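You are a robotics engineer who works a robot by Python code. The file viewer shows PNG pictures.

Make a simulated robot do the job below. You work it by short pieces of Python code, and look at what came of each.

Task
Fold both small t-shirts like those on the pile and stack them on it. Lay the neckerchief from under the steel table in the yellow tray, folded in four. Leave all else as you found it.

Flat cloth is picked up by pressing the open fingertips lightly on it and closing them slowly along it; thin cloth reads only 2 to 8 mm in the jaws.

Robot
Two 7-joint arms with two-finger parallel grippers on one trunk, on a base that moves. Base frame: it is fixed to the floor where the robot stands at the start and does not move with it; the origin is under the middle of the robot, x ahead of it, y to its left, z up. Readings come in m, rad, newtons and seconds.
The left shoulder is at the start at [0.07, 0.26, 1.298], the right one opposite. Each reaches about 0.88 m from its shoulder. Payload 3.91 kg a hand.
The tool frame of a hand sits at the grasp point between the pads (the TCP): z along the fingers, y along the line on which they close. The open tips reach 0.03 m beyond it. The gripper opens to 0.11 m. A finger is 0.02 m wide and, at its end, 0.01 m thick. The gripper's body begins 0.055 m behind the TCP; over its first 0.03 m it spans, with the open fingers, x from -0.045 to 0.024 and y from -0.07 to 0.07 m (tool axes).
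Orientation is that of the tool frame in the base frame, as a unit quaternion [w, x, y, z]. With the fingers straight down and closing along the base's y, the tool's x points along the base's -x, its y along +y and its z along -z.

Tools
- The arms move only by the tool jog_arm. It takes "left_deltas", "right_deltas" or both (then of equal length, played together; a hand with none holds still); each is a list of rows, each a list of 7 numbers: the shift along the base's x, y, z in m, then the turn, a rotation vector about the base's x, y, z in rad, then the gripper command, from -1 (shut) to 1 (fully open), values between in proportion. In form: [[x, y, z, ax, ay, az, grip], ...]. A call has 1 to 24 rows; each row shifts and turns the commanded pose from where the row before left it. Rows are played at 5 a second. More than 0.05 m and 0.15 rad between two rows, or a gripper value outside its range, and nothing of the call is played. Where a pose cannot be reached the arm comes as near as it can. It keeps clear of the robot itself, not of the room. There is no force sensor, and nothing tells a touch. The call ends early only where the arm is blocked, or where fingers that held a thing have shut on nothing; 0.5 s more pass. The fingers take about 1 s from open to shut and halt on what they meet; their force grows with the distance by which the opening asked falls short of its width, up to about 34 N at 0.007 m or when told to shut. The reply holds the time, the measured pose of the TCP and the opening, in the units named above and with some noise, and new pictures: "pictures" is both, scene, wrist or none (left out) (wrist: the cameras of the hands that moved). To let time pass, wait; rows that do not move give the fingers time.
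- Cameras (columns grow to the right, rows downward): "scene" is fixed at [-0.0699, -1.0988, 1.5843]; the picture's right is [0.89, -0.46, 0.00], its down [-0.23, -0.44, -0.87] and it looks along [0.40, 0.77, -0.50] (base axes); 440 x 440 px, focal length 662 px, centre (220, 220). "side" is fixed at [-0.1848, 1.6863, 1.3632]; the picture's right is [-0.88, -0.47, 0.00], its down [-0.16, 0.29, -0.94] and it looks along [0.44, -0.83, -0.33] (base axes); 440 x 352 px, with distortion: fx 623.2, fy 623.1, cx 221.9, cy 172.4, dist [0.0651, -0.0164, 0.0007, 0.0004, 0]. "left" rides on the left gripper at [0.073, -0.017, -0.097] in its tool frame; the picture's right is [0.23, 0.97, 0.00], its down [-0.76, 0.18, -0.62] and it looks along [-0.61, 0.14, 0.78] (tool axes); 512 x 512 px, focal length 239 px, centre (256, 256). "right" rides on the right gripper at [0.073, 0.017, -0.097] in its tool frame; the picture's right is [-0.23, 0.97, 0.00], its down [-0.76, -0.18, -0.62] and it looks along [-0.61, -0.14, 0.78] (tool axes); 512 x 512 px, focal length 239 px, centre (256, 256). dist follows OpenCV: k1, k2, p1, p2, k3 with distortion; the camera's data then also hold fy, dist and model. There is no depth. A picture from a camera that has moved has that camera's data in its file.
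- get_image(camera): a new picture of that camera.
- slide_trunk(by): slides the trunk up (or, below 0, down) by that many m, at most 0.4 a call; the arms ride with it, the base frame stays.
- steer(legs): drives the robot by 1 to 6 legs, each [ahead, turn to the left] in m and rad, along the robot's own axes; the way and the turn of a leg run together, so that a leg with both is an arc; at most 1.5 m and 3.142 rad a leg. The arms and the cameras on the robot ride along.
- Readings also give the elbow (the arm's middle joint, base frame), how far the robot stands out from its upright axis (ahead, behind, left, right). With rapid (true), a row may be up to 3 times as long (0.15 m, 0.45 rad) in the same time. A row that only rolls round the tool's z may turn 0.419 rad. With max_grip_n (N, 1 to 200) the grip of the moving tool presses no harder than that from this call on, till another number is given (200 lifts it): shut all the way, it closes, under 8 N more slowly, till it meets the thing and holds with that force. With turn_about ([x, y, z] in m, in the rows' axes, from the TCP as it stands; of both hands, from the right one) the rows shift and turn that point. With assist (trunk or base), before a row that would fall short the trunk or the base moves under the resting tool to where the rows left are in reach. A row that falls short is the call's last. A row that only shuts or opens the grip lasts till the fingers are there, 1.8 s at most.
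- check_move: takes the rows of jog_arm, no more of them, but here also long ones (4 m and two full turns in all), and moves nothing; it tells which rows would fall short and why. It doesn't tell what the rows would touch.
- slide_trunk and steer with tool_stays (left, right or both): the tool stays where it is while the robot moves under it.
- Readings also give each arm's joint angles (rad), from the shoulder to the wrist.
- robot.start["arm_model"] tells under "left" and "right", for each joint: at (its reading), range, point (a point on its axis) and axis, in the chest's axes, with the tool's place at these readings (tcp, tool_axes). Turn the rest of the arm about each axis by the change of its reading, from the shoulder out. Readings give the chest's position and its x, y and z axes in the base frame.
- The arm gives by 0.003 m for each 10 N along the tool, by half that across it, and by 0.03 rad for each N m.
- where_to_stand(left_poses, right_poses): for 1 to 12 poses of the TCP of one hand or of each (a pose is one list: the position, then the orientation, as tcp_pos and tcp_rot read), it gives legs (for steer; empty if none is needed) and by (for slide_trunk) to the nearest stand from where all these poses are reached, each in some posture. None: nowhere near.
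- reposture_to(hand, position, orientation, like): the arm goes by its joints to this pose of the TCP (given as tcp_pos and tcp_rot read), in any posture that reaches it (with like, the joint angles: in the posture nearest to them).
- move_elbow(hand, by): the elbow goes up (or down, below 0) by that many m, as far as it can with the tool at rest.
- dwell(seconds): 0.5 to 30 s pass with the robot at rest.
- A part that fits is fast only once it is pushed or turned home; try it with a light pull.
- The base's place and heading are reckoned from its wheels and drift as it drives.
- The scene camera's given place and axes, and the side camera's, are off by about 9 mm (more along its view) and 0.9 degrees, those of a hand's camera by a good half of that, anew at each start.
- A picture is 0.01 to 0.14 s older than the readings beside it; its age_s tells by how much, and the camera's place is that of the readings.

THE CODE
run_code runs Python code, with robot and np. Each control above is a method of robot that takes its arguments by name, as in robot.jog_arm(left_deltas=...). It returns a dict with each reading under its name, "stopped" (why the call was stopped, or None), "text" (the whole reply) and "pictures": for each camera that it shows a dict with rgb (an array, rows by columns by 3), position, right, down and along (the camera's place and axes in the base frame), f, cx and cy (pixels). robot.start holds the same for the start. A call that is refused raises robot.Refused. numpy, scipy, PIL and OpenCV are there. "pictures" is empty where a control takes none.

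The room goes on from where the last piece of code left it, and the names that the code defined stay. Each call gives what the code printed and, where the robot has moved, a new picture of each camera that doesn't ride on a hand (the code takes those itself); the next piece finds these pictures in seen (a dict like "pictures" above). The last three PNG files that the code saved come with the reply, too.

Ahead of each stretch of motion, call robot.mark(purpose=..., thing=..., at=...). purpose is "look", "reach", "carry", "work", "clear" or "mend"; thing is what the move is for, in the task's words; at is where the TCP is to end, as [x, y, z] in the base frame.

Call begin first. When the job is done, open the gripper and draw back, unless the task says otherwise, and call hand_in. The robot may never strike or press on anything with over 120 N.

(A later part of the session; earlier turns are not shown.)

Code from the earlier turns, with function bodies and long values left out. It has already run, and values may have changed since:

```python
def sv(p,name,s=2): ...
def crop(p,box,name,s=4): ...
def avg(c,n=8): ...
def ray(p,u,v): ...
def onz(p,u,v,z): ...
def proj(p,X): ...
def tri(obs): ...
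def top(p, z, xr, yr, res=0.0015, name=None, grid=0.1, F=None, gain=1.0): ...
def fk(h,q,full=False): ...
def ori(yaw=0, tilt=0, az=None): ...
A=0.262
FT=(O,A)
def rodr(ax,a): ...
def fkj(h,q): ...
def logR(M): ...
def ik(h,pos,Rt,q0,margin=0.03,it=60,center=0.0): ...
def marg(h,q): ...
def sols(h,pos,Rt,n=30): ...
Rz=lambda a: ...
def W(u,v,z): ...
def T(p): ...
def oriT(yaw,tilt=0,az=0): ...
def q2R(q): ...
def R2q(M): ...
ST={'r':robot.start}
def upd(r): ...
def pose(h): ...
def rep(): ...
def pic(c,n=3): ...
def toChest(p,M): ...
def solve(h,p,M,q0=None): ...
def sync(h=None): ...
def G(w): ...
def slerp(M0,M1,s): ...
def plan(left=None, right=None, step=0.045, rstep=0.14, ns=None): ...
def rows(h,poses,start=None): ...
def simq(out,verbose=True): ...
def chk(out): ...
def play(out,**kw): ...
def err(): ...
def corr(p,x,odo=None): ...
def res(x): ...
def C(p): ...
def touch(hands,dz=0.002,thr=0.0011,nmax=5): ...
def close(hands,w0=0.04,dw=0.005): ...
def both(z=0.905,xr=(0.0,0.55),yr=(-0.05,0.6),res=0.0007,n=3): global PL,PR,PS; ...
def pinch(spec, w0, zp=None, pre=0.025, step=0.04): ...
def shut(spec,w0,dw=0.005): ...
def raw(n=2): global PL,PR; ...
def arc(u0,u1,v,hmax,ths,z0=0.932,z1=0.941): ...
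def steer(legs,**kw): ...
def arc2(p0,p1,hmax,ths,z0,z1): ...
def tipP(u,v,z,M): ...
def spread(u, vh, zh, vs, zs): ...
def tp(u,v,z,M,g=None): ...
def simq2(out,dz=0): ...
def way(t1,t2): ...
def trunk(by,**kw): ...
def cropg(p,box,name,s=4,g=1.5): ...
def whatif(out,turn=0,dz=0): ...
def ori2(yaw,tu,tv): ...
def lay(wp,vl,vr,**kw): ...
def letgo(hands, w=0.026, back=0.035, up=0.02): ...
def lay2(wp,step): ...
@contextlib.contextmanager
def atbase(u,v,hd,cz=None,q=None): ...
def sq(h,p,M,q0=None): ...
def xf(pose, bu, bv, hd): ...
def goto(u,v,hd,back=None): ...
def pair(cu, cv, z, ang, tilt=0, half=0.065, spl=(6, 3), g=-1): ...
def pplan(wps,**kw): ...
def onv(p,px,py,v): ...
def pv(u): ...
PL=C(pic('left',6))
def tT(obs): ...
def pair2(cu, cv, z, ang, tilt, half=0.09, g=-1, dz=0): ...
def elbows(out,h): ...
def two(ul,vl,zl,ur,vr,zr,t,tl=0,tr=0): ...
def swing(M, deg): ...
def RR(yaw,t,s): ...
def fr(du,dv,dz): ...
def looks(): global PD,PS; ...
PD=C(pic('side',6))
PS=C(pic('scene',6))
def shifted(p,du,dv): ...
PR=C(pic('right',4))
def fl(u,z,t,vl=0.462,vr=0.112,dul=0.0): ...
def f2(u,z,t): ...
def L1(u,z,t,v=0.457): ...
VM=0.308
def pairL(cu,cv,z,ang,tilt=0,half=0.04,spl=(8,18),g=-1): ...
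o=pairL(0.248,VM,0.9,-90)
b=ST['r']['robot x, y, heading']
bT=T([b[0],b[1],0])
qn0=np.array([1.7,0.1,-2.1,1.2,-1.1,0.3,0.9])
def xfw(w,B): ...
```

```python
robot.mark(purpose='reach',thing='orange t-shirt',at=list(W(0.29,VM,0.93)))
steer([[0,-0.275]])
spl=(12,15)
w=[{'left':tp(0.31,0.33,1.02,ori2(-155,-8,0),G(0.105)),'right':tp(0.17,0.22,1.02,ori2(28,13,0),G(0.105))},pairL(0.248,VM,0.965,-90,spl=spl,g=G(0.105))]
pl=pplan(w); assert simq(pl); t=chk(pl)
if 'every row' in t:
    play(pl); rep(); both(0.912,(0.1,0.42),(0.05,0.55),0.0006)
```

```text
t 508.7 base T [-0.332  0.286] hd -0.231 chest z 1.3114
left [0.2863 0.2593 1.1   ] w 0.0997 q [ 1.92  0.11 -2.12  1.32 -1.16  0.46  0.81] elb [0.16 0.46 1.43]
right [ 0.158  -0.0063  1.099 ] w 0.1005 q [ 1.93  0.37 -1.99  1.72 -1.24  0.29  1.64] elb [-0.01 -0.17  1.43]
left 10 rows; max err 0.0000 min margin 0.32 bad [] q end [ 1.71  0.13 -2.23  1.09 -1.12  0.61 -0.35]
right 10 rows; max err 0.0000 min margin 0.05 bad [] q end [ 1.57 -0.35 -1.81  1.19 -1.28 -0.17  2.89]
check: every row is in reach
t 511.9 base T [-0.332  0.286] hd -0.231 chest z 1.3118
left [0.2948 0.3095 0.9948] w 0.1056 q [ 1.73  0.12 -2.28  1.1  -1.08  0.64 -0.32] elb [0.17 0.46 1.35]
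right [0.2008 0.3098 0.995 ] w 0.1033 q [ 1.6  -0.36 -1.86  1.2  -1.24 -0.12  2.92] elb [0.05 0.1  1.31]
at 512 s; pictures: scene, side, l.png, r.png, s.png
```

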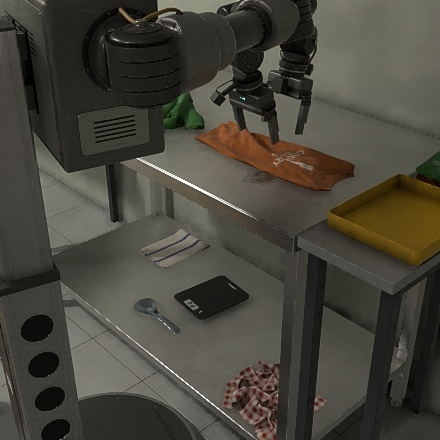

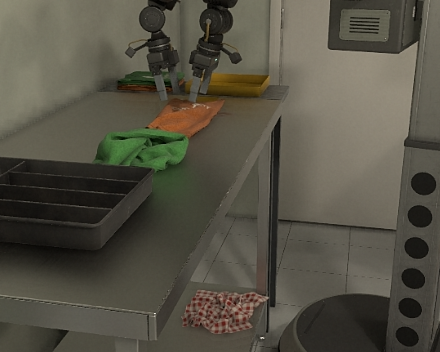

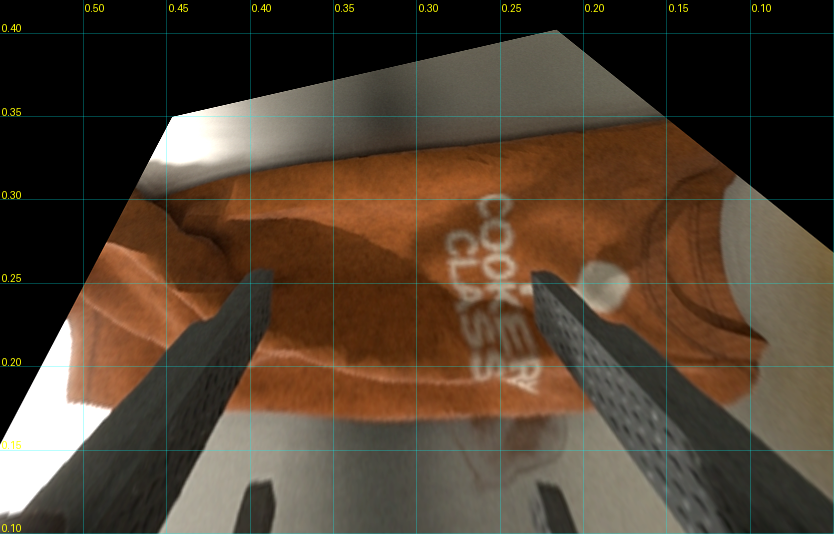

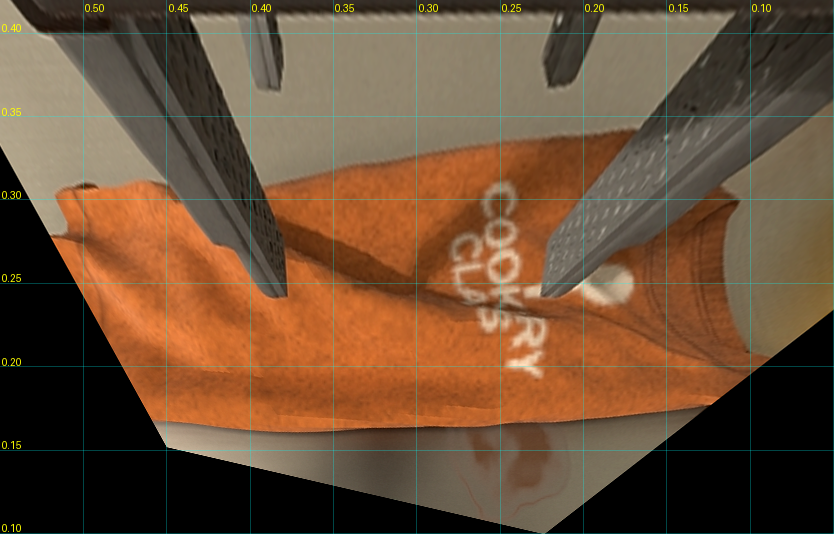

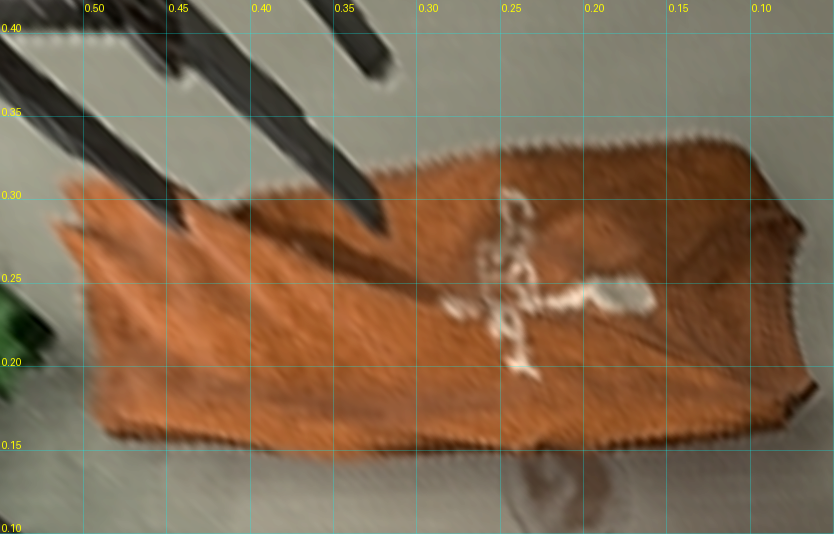

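```python
w=[pairL(0.247,VM,z,-86,spl=spl,g=G(0.105)) for z in (0.925,0.910,0.905,0.905)]
pl=pplan(w,step=[0.03,0.012,0.005,1]); assert simq(pl); t=chk(pl); play(pl); err(); looks()
```

```text
left 6 rows; max err 0.0000 min margin 0.34 bad [] q end [ 1.57  0.12 -2.18  0.99 -1.12  0.52 -0.35]
right 6 rows; max err 0.0000 min margin 0.06 bad [] q end [ 1.37 -0.32 -1.73  1.1  -1.28 -0.36  2.66]
check: every row is in reach
left meas [0.2942 0.3121 0.9361] d [0.001  0.0008 0.0018] rot [-0.005  0.005 -0.002] w 0.1044
right meas [0.1994 0.3063 0.9359] d [0.0001 0.0016 0.0019] rot [-0.001  0.001  0.   ] w 0.1033
at 514 s; pictures: scene, side, s.png, d.png, lr.png
```

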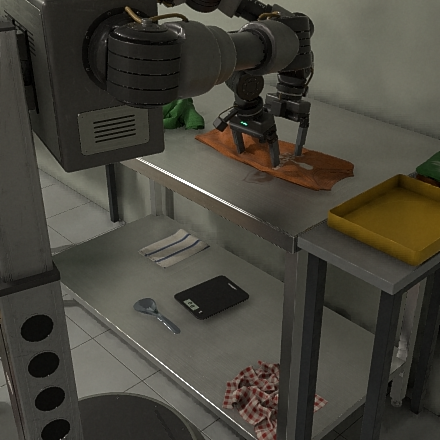

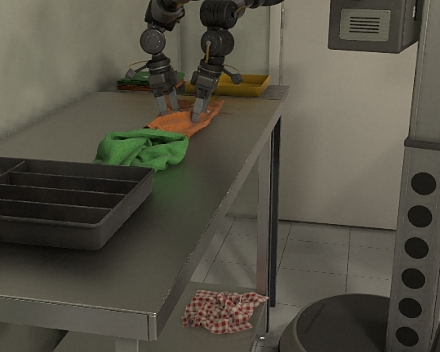

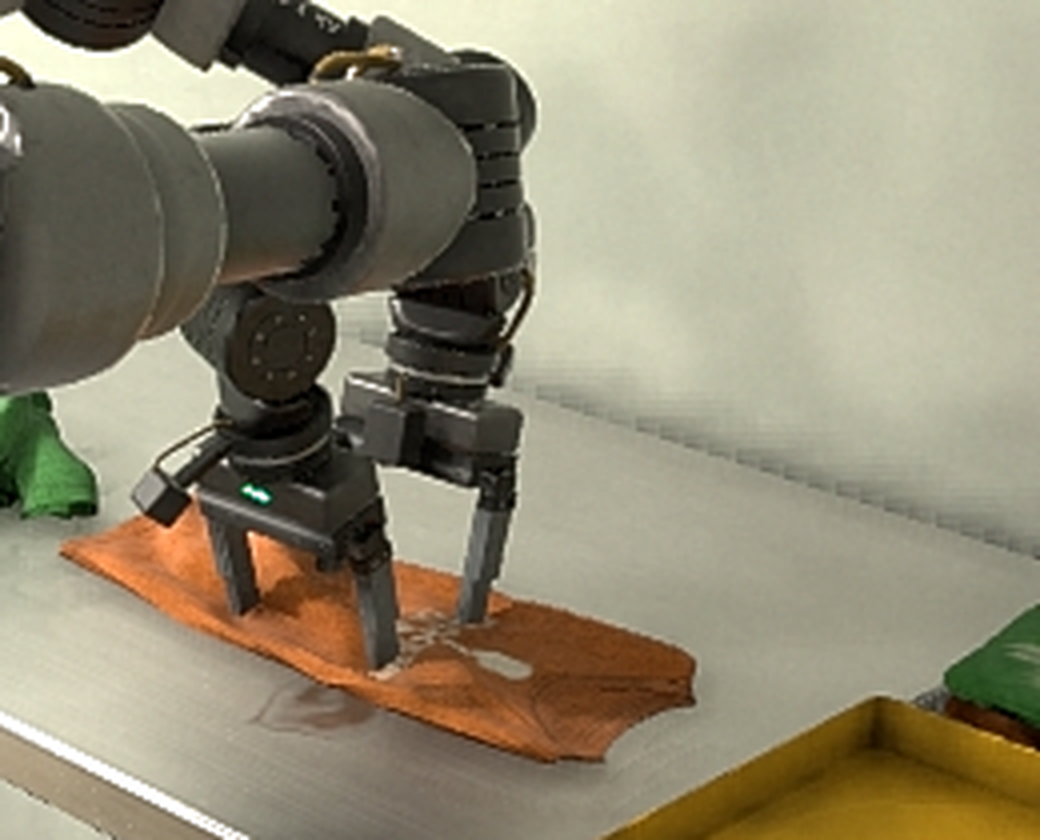

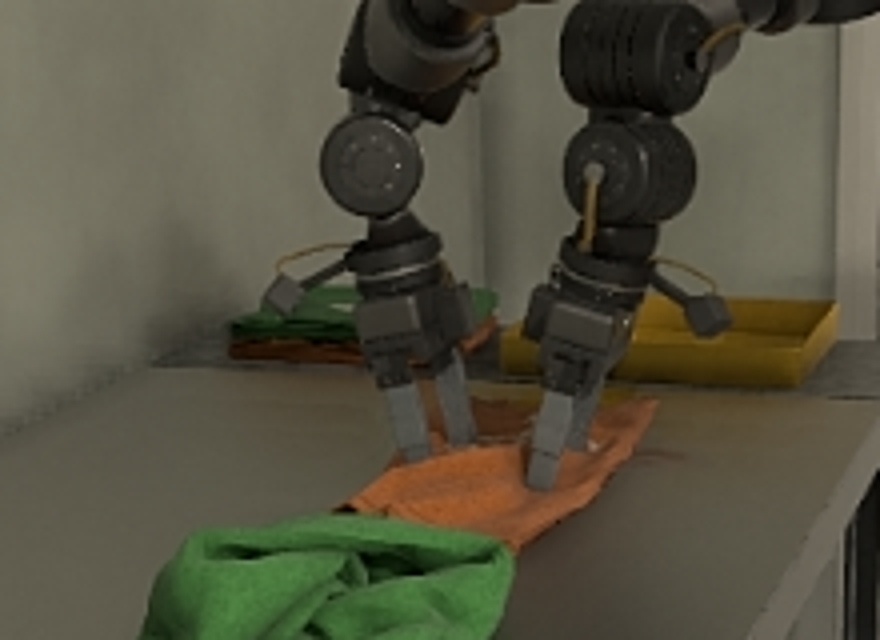

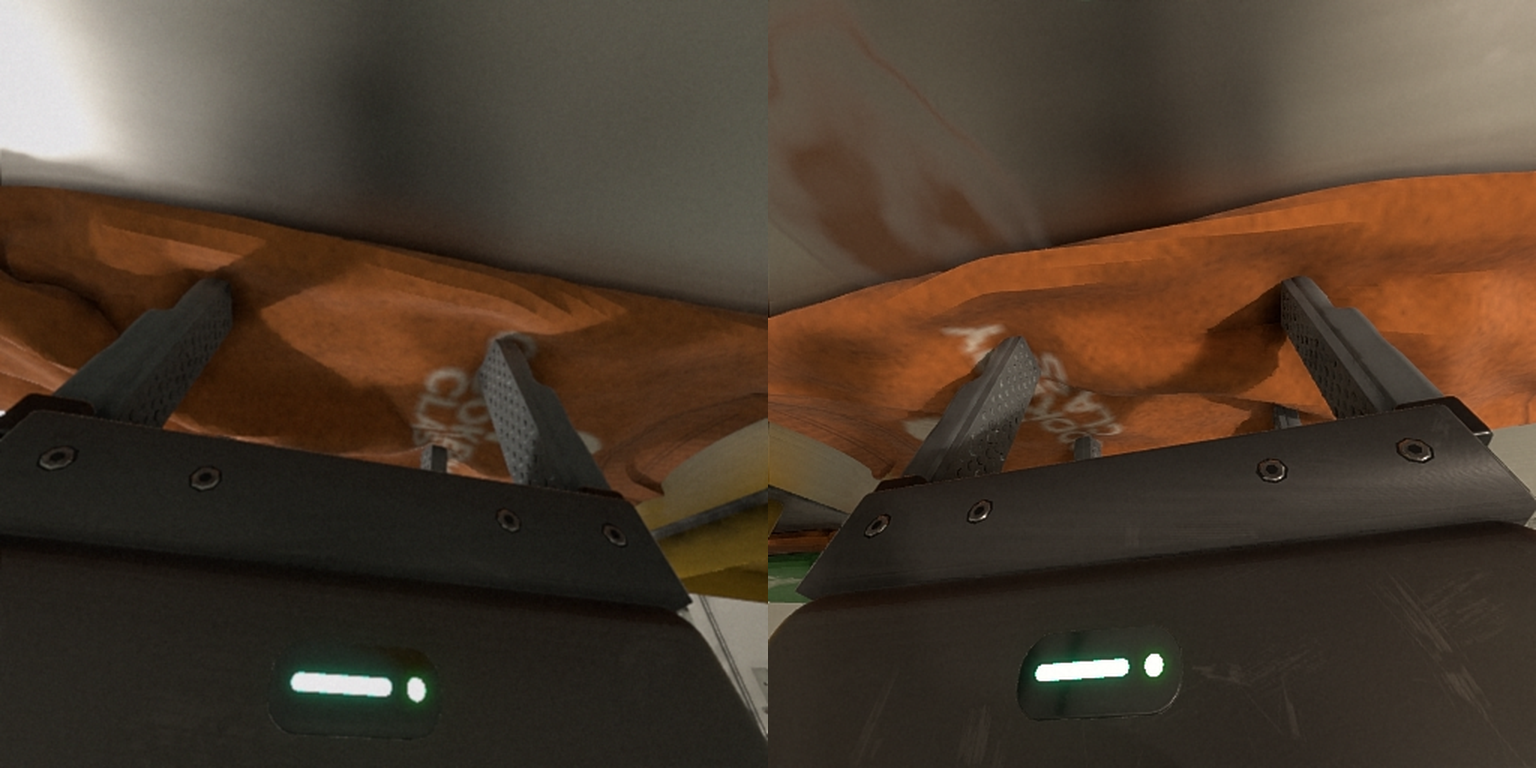

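```python
w=[pairL(0.247,VM,0.905,-86,half=0.04+0.004*min(1,i/3),spl=spl,g=G(x)) for i,x in enumerate((0.098,0.09,0.082,0.074,0.066,0.058,0.05),1)]
pl=pplan(w); assert simq(pl); play(pl); err(); looks()
```

```text
left 7 rows; max err 0.0000 min margin 0.34 bad [] q end [ 1.57  0.11 -2.19  0.95 -1.12  0.54 -0.37]
right 7 rows; max err 0.0000 min margin 0.08 bad [] q end [ 1.37 -0.32 -1.73  1.12 -1.28 -0.36  2.68]
left meas [0.2981 0.3119 0.9362] d [0.001  0.0004 0.0019] rot [-0.004  0.003 -0.004] w 0.0482
right meas [0.1953 0.3067 0.9358] d [-0.0001  0.0023  0.0018] rot [ 0.003 -0.     0.003] w 0.0496
at 518 s; pictures: scene, side, s.png, d.png, lr.png
```

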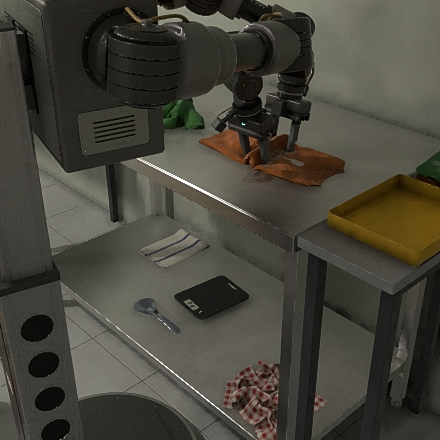

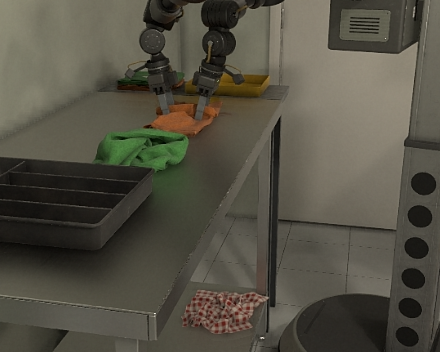

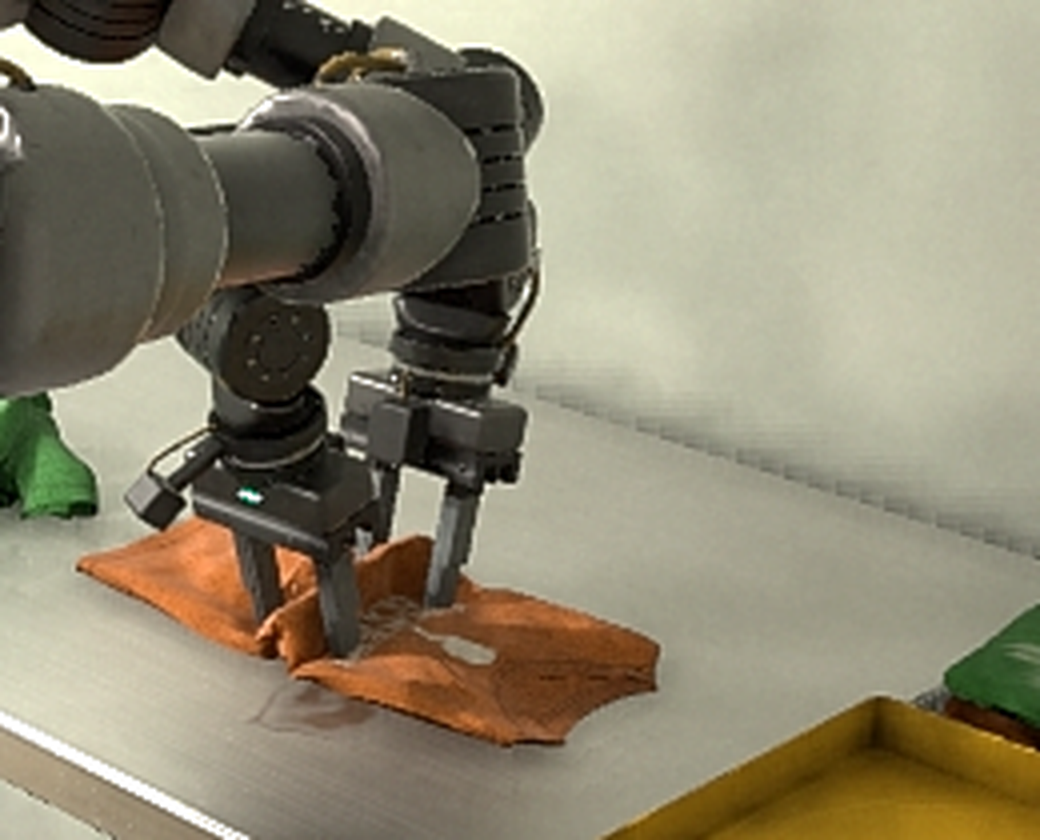

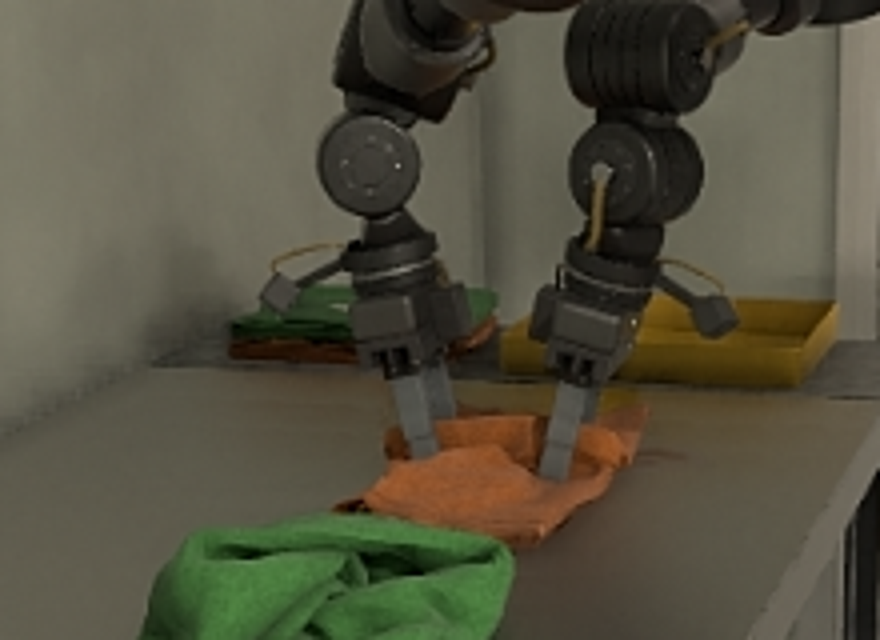

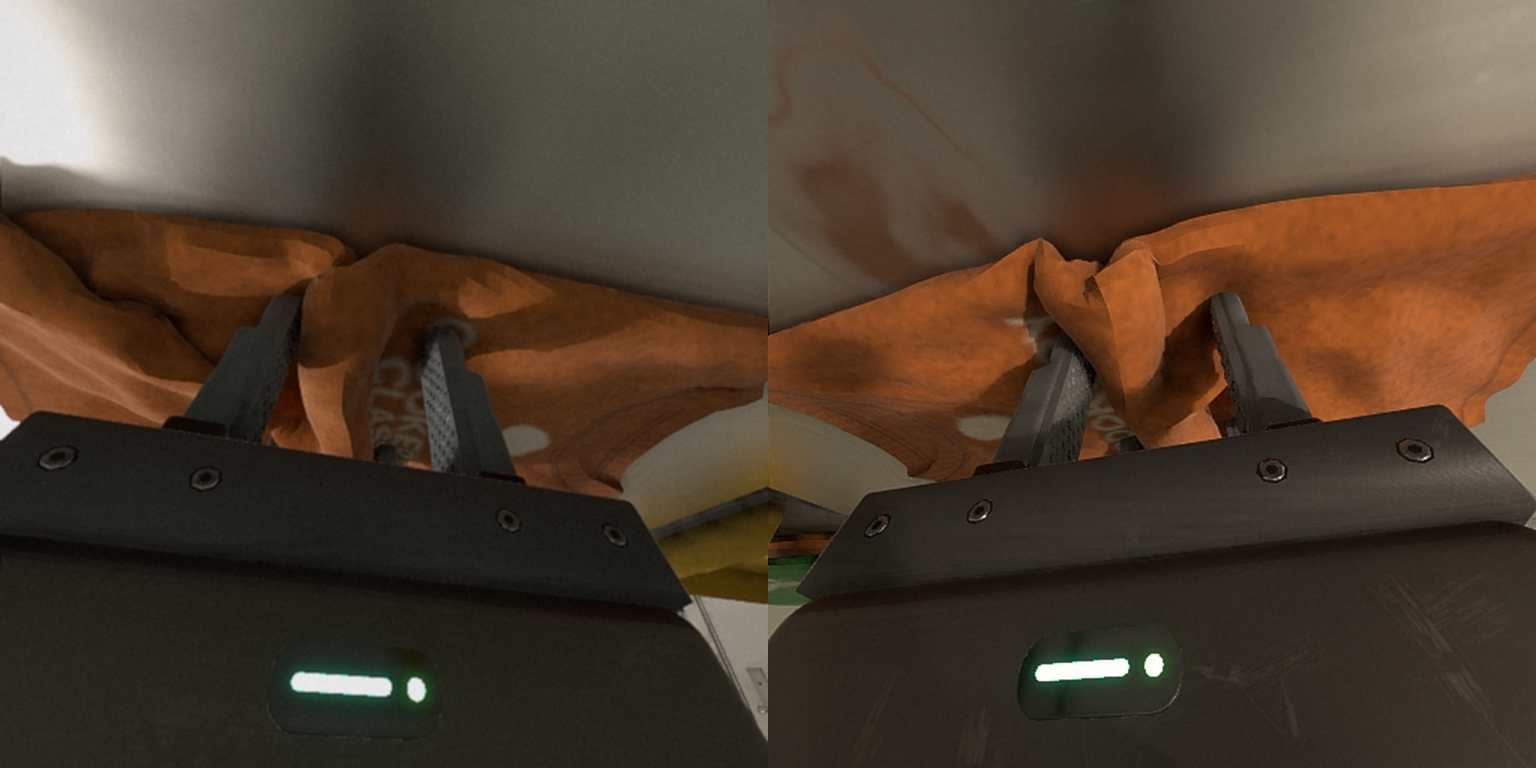

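```python
w=[pairL(0.247,VM,0.905,-86,half=0.044,spl=spl,g=G(x)) for x in (0.042,0.034,0.026,0.019,0.013,0,0)]
pl=pplan(w); play(pl); err(); looks()
```

```text
left meas [0.2979 0.3123 0.9363] d [0.0007 0.0008 0.002 ] rot [ 0.002  0.002 -0.003] w 0.0076
right meas [0.1951 0.307  0.9358] d [-0.0003  0.0026  0.0018] rot [ 0.001 -0.003  0.003] w 0.0087
at 521 s; pictures: scene, side, s.png, d.png, lr.png
```

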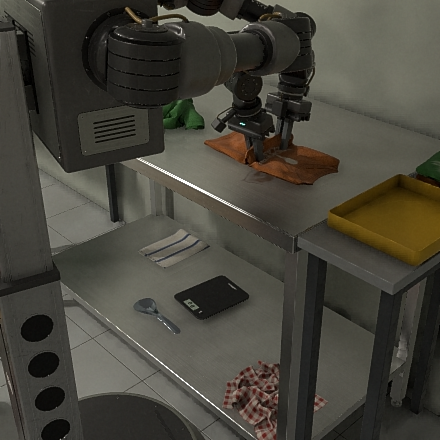

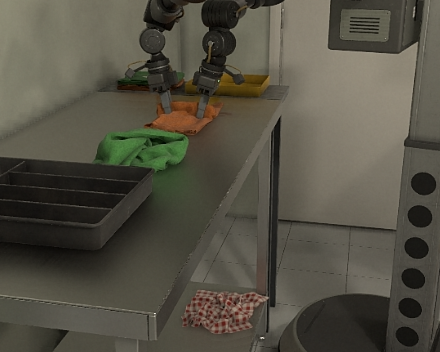

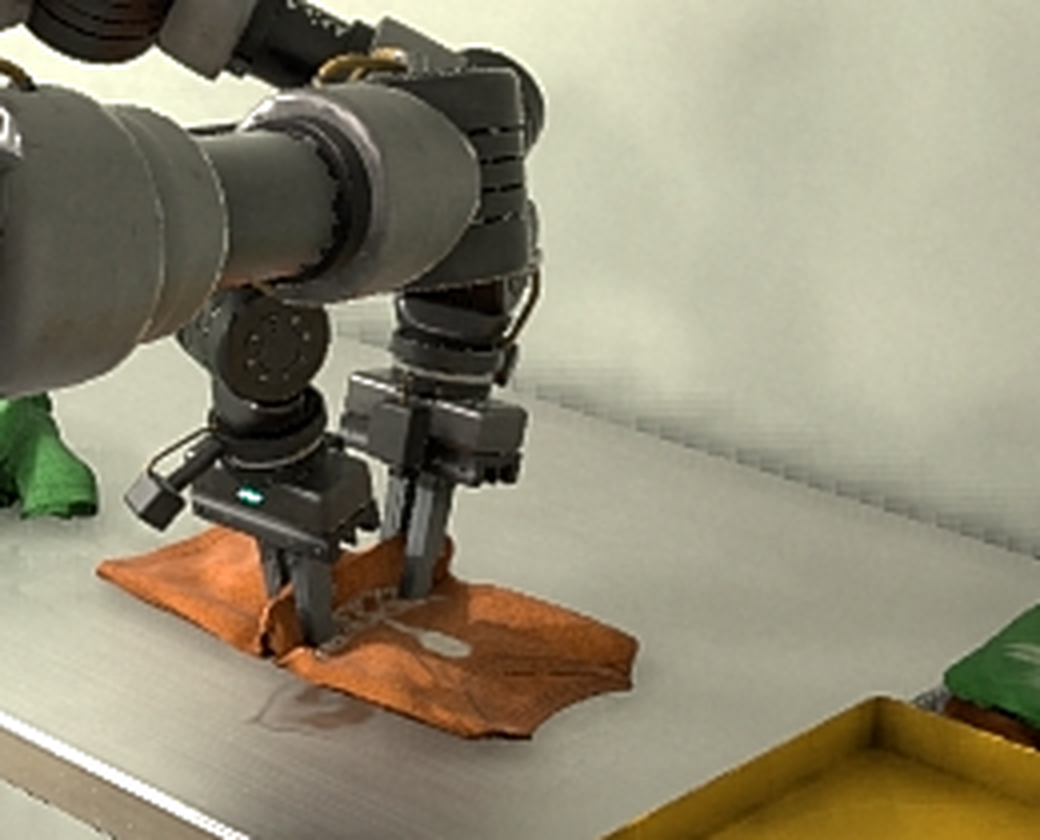

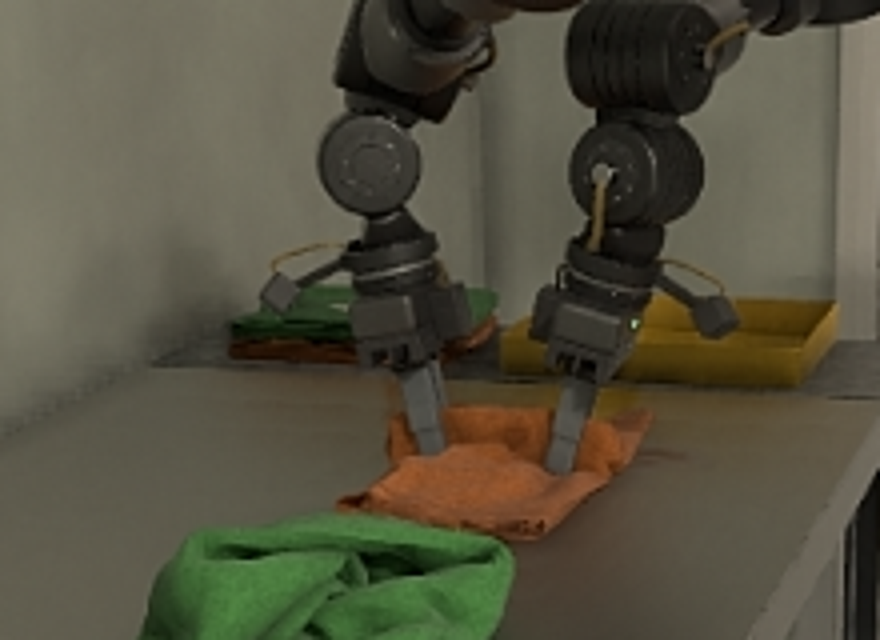

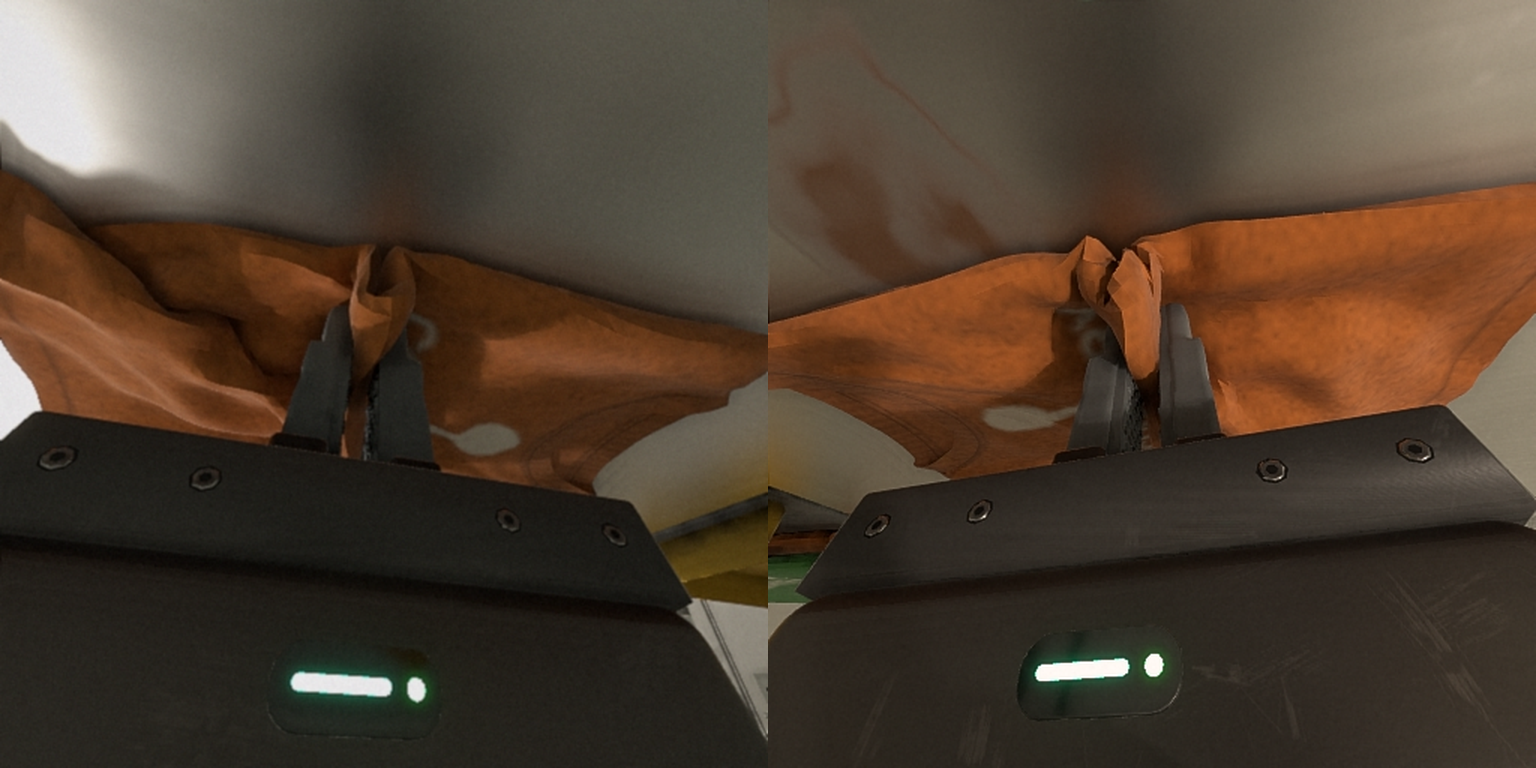

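```python
rep(); looks()
hd=np.degrees(ST['r']['robot x, y, heading'][2]-A); print(hd)
w=[pairL(0.247,0.308,0.99,-86,half=0.044,spl=(12,15)),
   pairL(0.245,VM-0.015,1.07,-82,half=0.044,spl=(12,15)),
   pairL(0.25,VM-0.05,1.12,-55,half=0.044,spl=(13,15)),
   pairL(0.26,0.19,1.17,hd,tilt=20,half=0.044,spl=(13,13))]
pl=pplan(w,step=0.03,rstep=0.12); simq(pl); chk(pl)
```

```text
t 521.3 base T [-0.332  0.286] hd -0.231 chest z 1.3117
left [0.2979 0.3123 0.9363] w 0.0076 q [ 1.59  0.11 -2.24  0.97 -1.08  0.57 -0.34] elb [0.17 0.45 1.3 ]
right [0.1951 0.307  0.9358] w 0.0087 q [ 1.44 -0.34 -1.86  1.15 -1.2  -0.26  2.76] elb [0.05 0.09 1.26]
-13.235325067522018
left 17 rows; max err 0.0000 min margin 0.29 bad [] q end [ 2.07  0.35 -1.91  1.77 -1.03  0.12  1.43]
right 17 rows; max err 0.0000 min margin 0.08 bad [] q end [ 2.07  0.15 -1.9   1.64 -1.02  0.14  1.52]
check: every row is in reach
at 521 s; pictures: scene, side, s.png, d.png, lr.png
```

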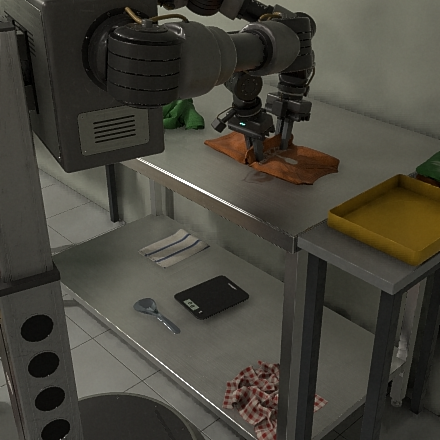

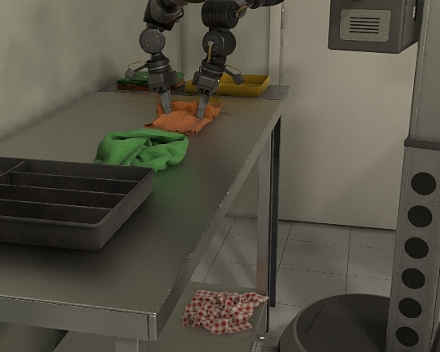

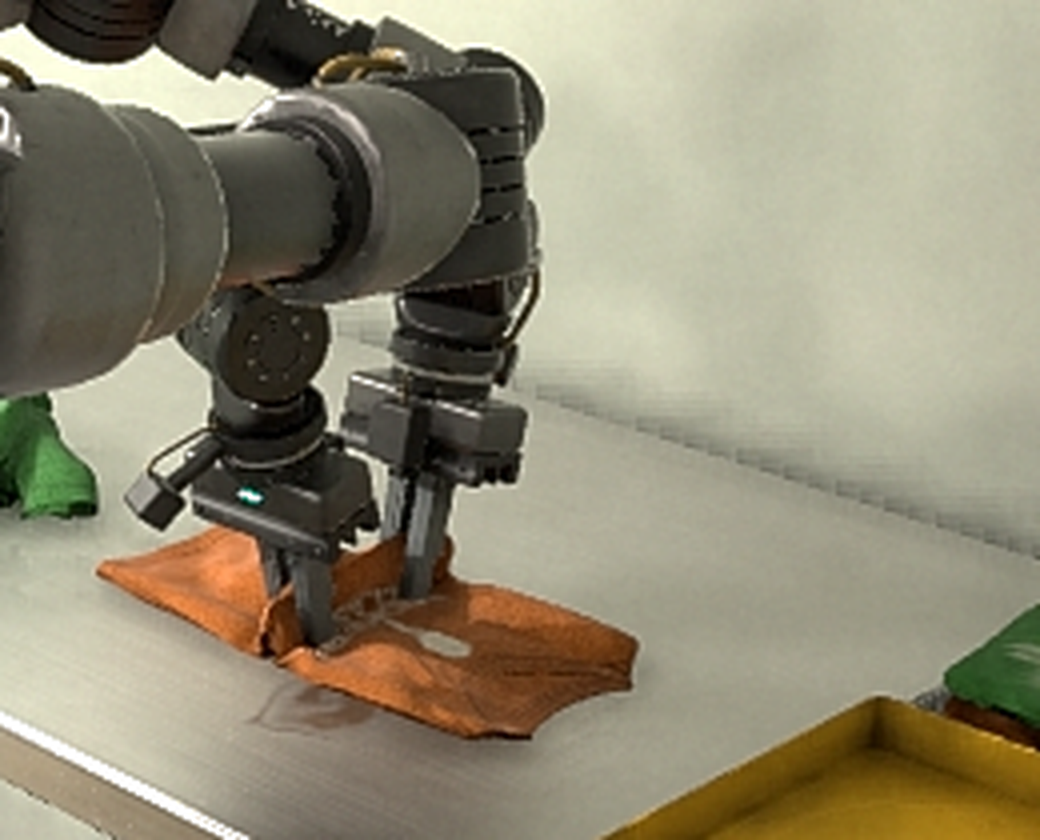

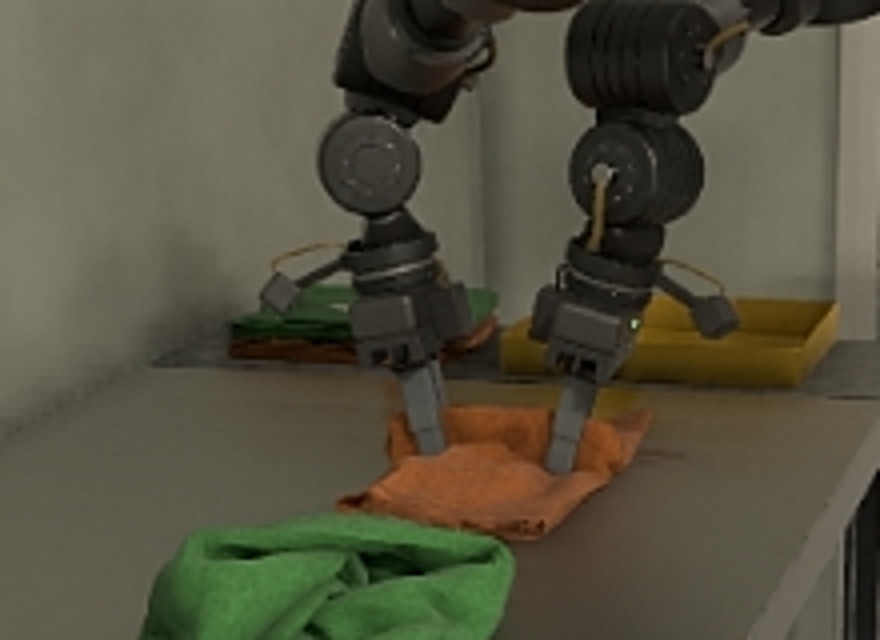

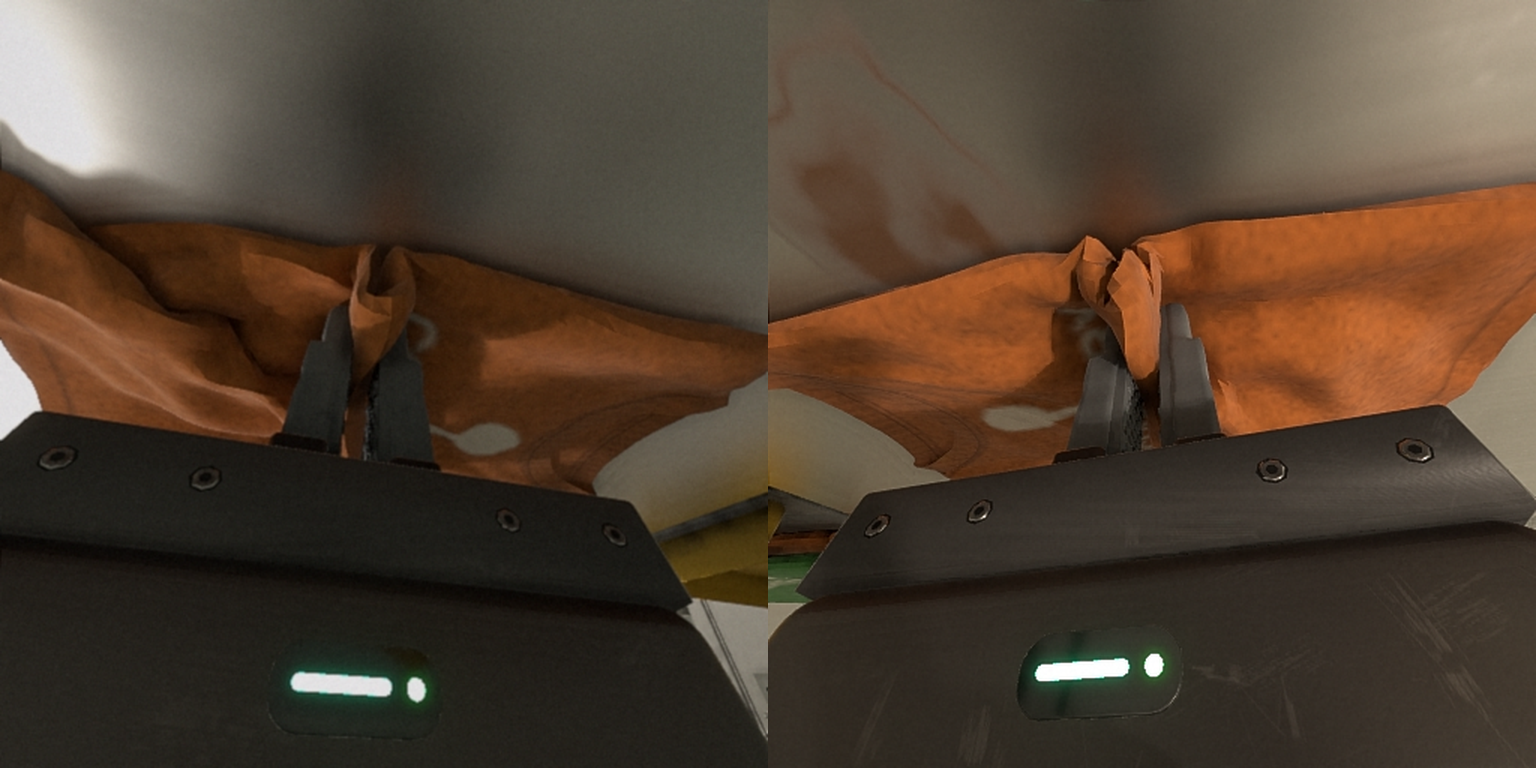

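```python
robot.mark(purpose="carry",thing="orange t-shirt",at=[float(x) for x in W(0.26,0.19,1.2)])
w=[pairL(0.247,0.308,0.99,-86,half=0.044,spl=(12,15)),
   pairL(0.245,VM-0.015,1.075,-82,half=0.044,spl=(12,15)),
   pairL(0.25,VM-0.05,1.125,-55,half=0.044,spl=(13,15)),
   pairL(0.26,0.19,1.17,hd,tilt=20,half=0.044,spl=(13,13))]
pl=pplan(w,step=[0.02,0.025,0.03,0.03],rstep=0.1); assert simq(pl); play(pl); err(); rep(); looks()
```

```text
left 23 rows; max err 0.0000 min margin 0.29 bad [] q end [ 2.07  0.35 -1.91  1.77 -1.03  0.12  1.43]
right 23 rows; max err 0.0000 min margin 0.08 bad [] q end [ 2.07  0.15 -1.9   1.64 -1.02  0.14  1.52]
left meas [0.2623 0.2429 1.1974] d [ 0.0004  0.0012 -0.0001] rot [-0.002  0.002 -0.   ] w 0.0073
right meas [0.2395 0.1445 1.1978] d [0.0009 0.0016 0.0003] rot [ 0.001  0.002 -0.003] w 0.0084
t 527.2 base T [-0.332  0.286] hd -0.231 chest z 1.3114
left [0.2623 0.2429 1.1974] w 0.0073 q [ 1.98  0.37 -1.76  1.75 -1.17  0.07  1.39] elb [0.15 0.55 1.45]
right [0.2395 0.1445 1.1978] w 0.0084 q [ 2.08  0.14 -1.91  1.64 -1.01  0.15  1.53] elb [ 0.   -0.08  1.48]
at 528 s; pictures: scene, side, s.png, d.png, lr.png
```

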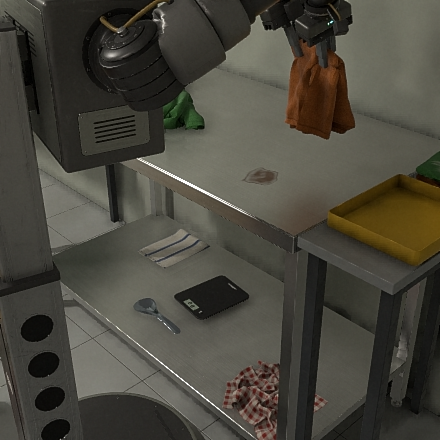

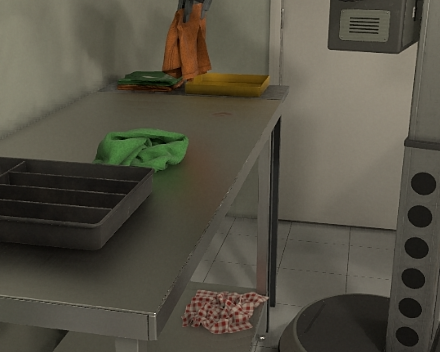

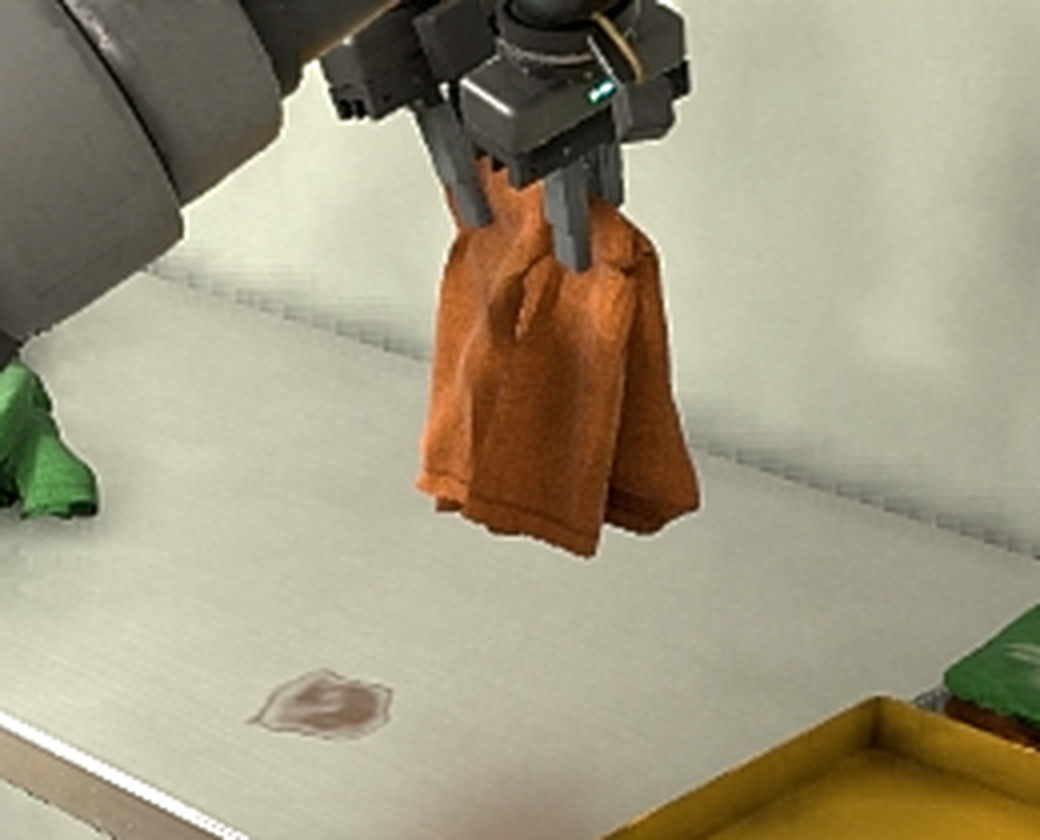

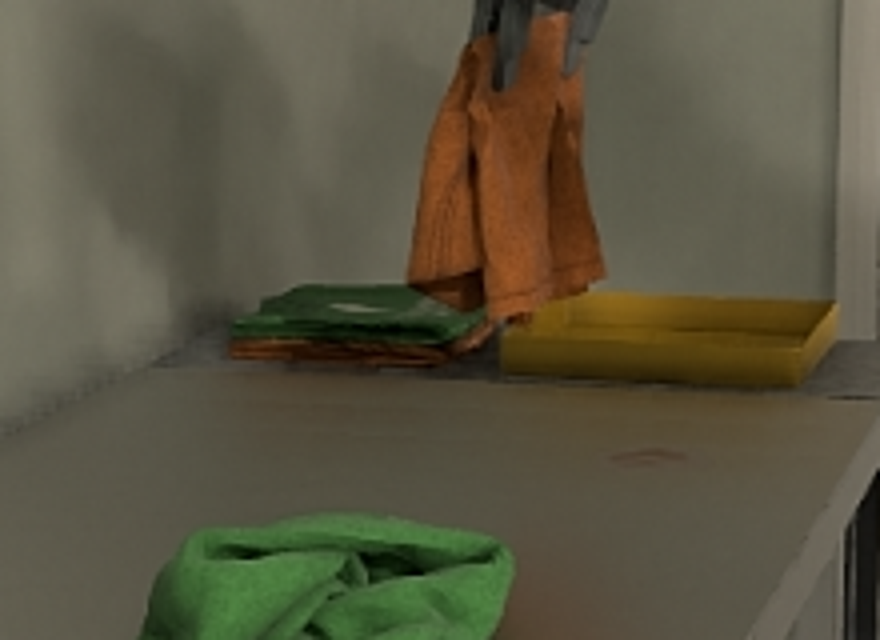

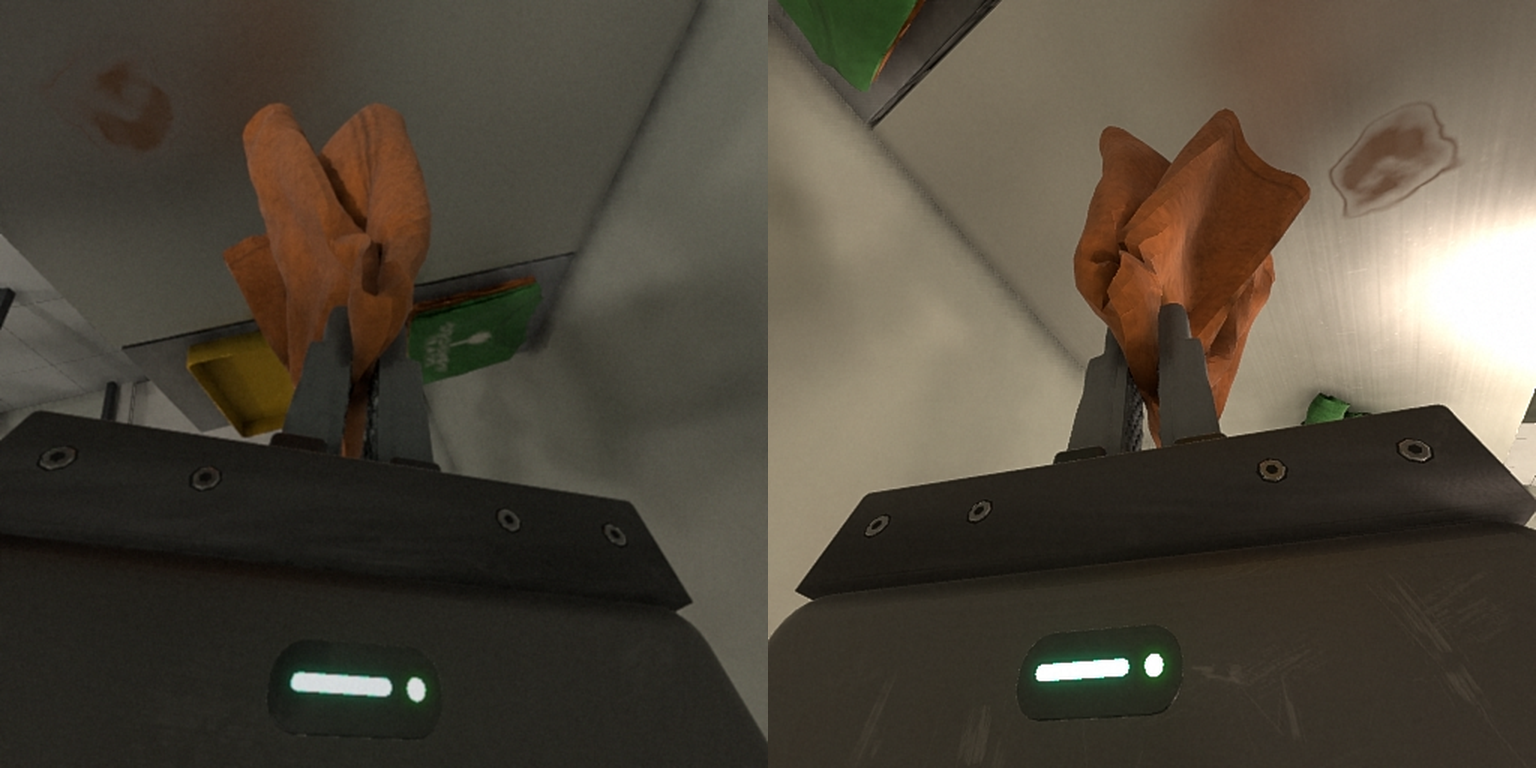

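```python
def tri_T(obs):
    return tT(obs)
try:
    print('hemR',tT([(PS,(329.25,138.75)),(PR,(305.3,73.3))]))
except Exception as e: print(e)
top(PL,0.935,(0.25,0.7),(-0.3,0.1),res=0.0006,F=FT,grid=0.05,name='l.png',gain=1.6)
top(PR,0.935,(0.25,0.7),(-0.3,0.1),res=0.0006,F=FT,grid=0.05,name='r.png',gain=1.3)
```

```text
not enough values to unpack (expected 3, got 2)
at 528 s; pictures: l.png, r.png
```

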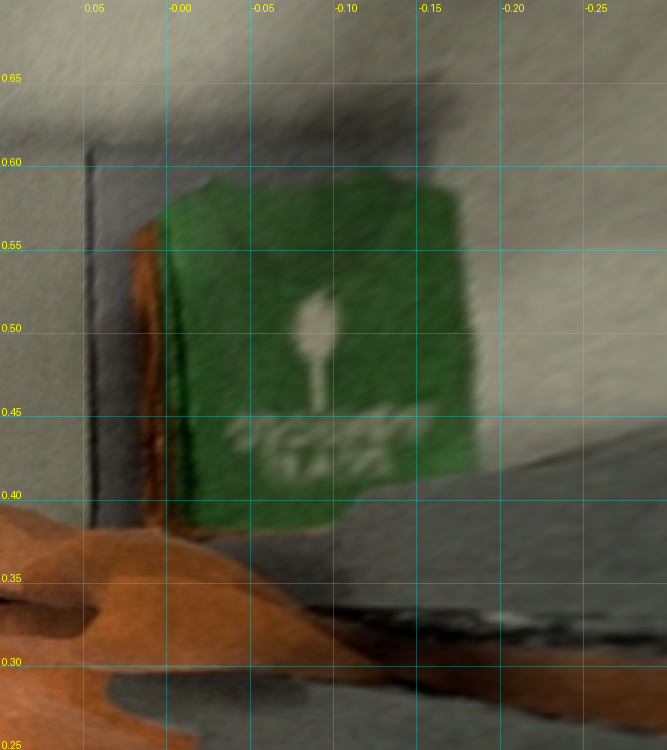

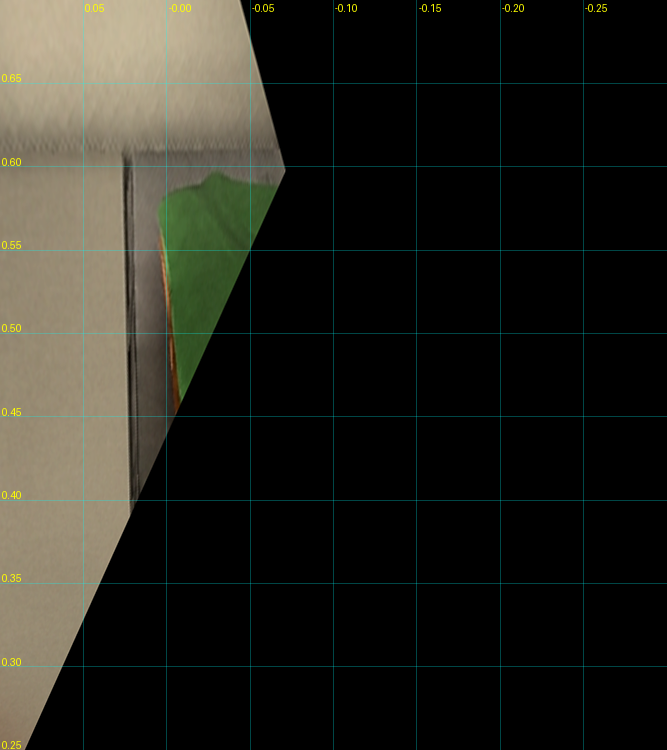

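```python
print('hemR',tT([(PS,329.25,138.75),(PR,305.3,73.3)]))
print('colR',tT([(PS,354.75,127),(PR,224.7,85.3)]))
print('hemL',tT([(PS,284.25,121.75),(PL,181,70)]),tT([(PD,185,80),(PL,181,70)]))
print('colL',tT([(PD,162,70.75),(PL,250,70)]))
print('hemR2',tT([(PD,211.25,68.75),(PR,(1309-768)/1.5,190/1.5)]),tT([(PD,211.25,68.75),(PL,225/1.5,250/1.5)]))
print(goto(-0.30,0.03,-0.11))
```

```text
hemR (array([0.246, 0.126, 0.999]), [0.0047, 0.0047])
colR (array([0.317, 0.106, 1.013]), [0.0011, 0.0011])
hemL (array([0.255, 0.262, 0.998]), [0.0015, 0.0015]) (array([0.255, 0.263, 1.005]), [0.0008, 0.0008])
colL (array([0.317, 0.267, 1.029]), [0.0051, 0.0051])
hemR2 (array([0.199, 0.18 , 1.026]), [0.0027, 0.0027]) (array([0.198, 0.189, 1.025]), [0.0046, 0.0046])
[[0, -1.2136022989509656], [0.2580262910894129, 0], [0, 1.3346022989509656]]
at 528 s; pictures: none, as the robot has not moved
```

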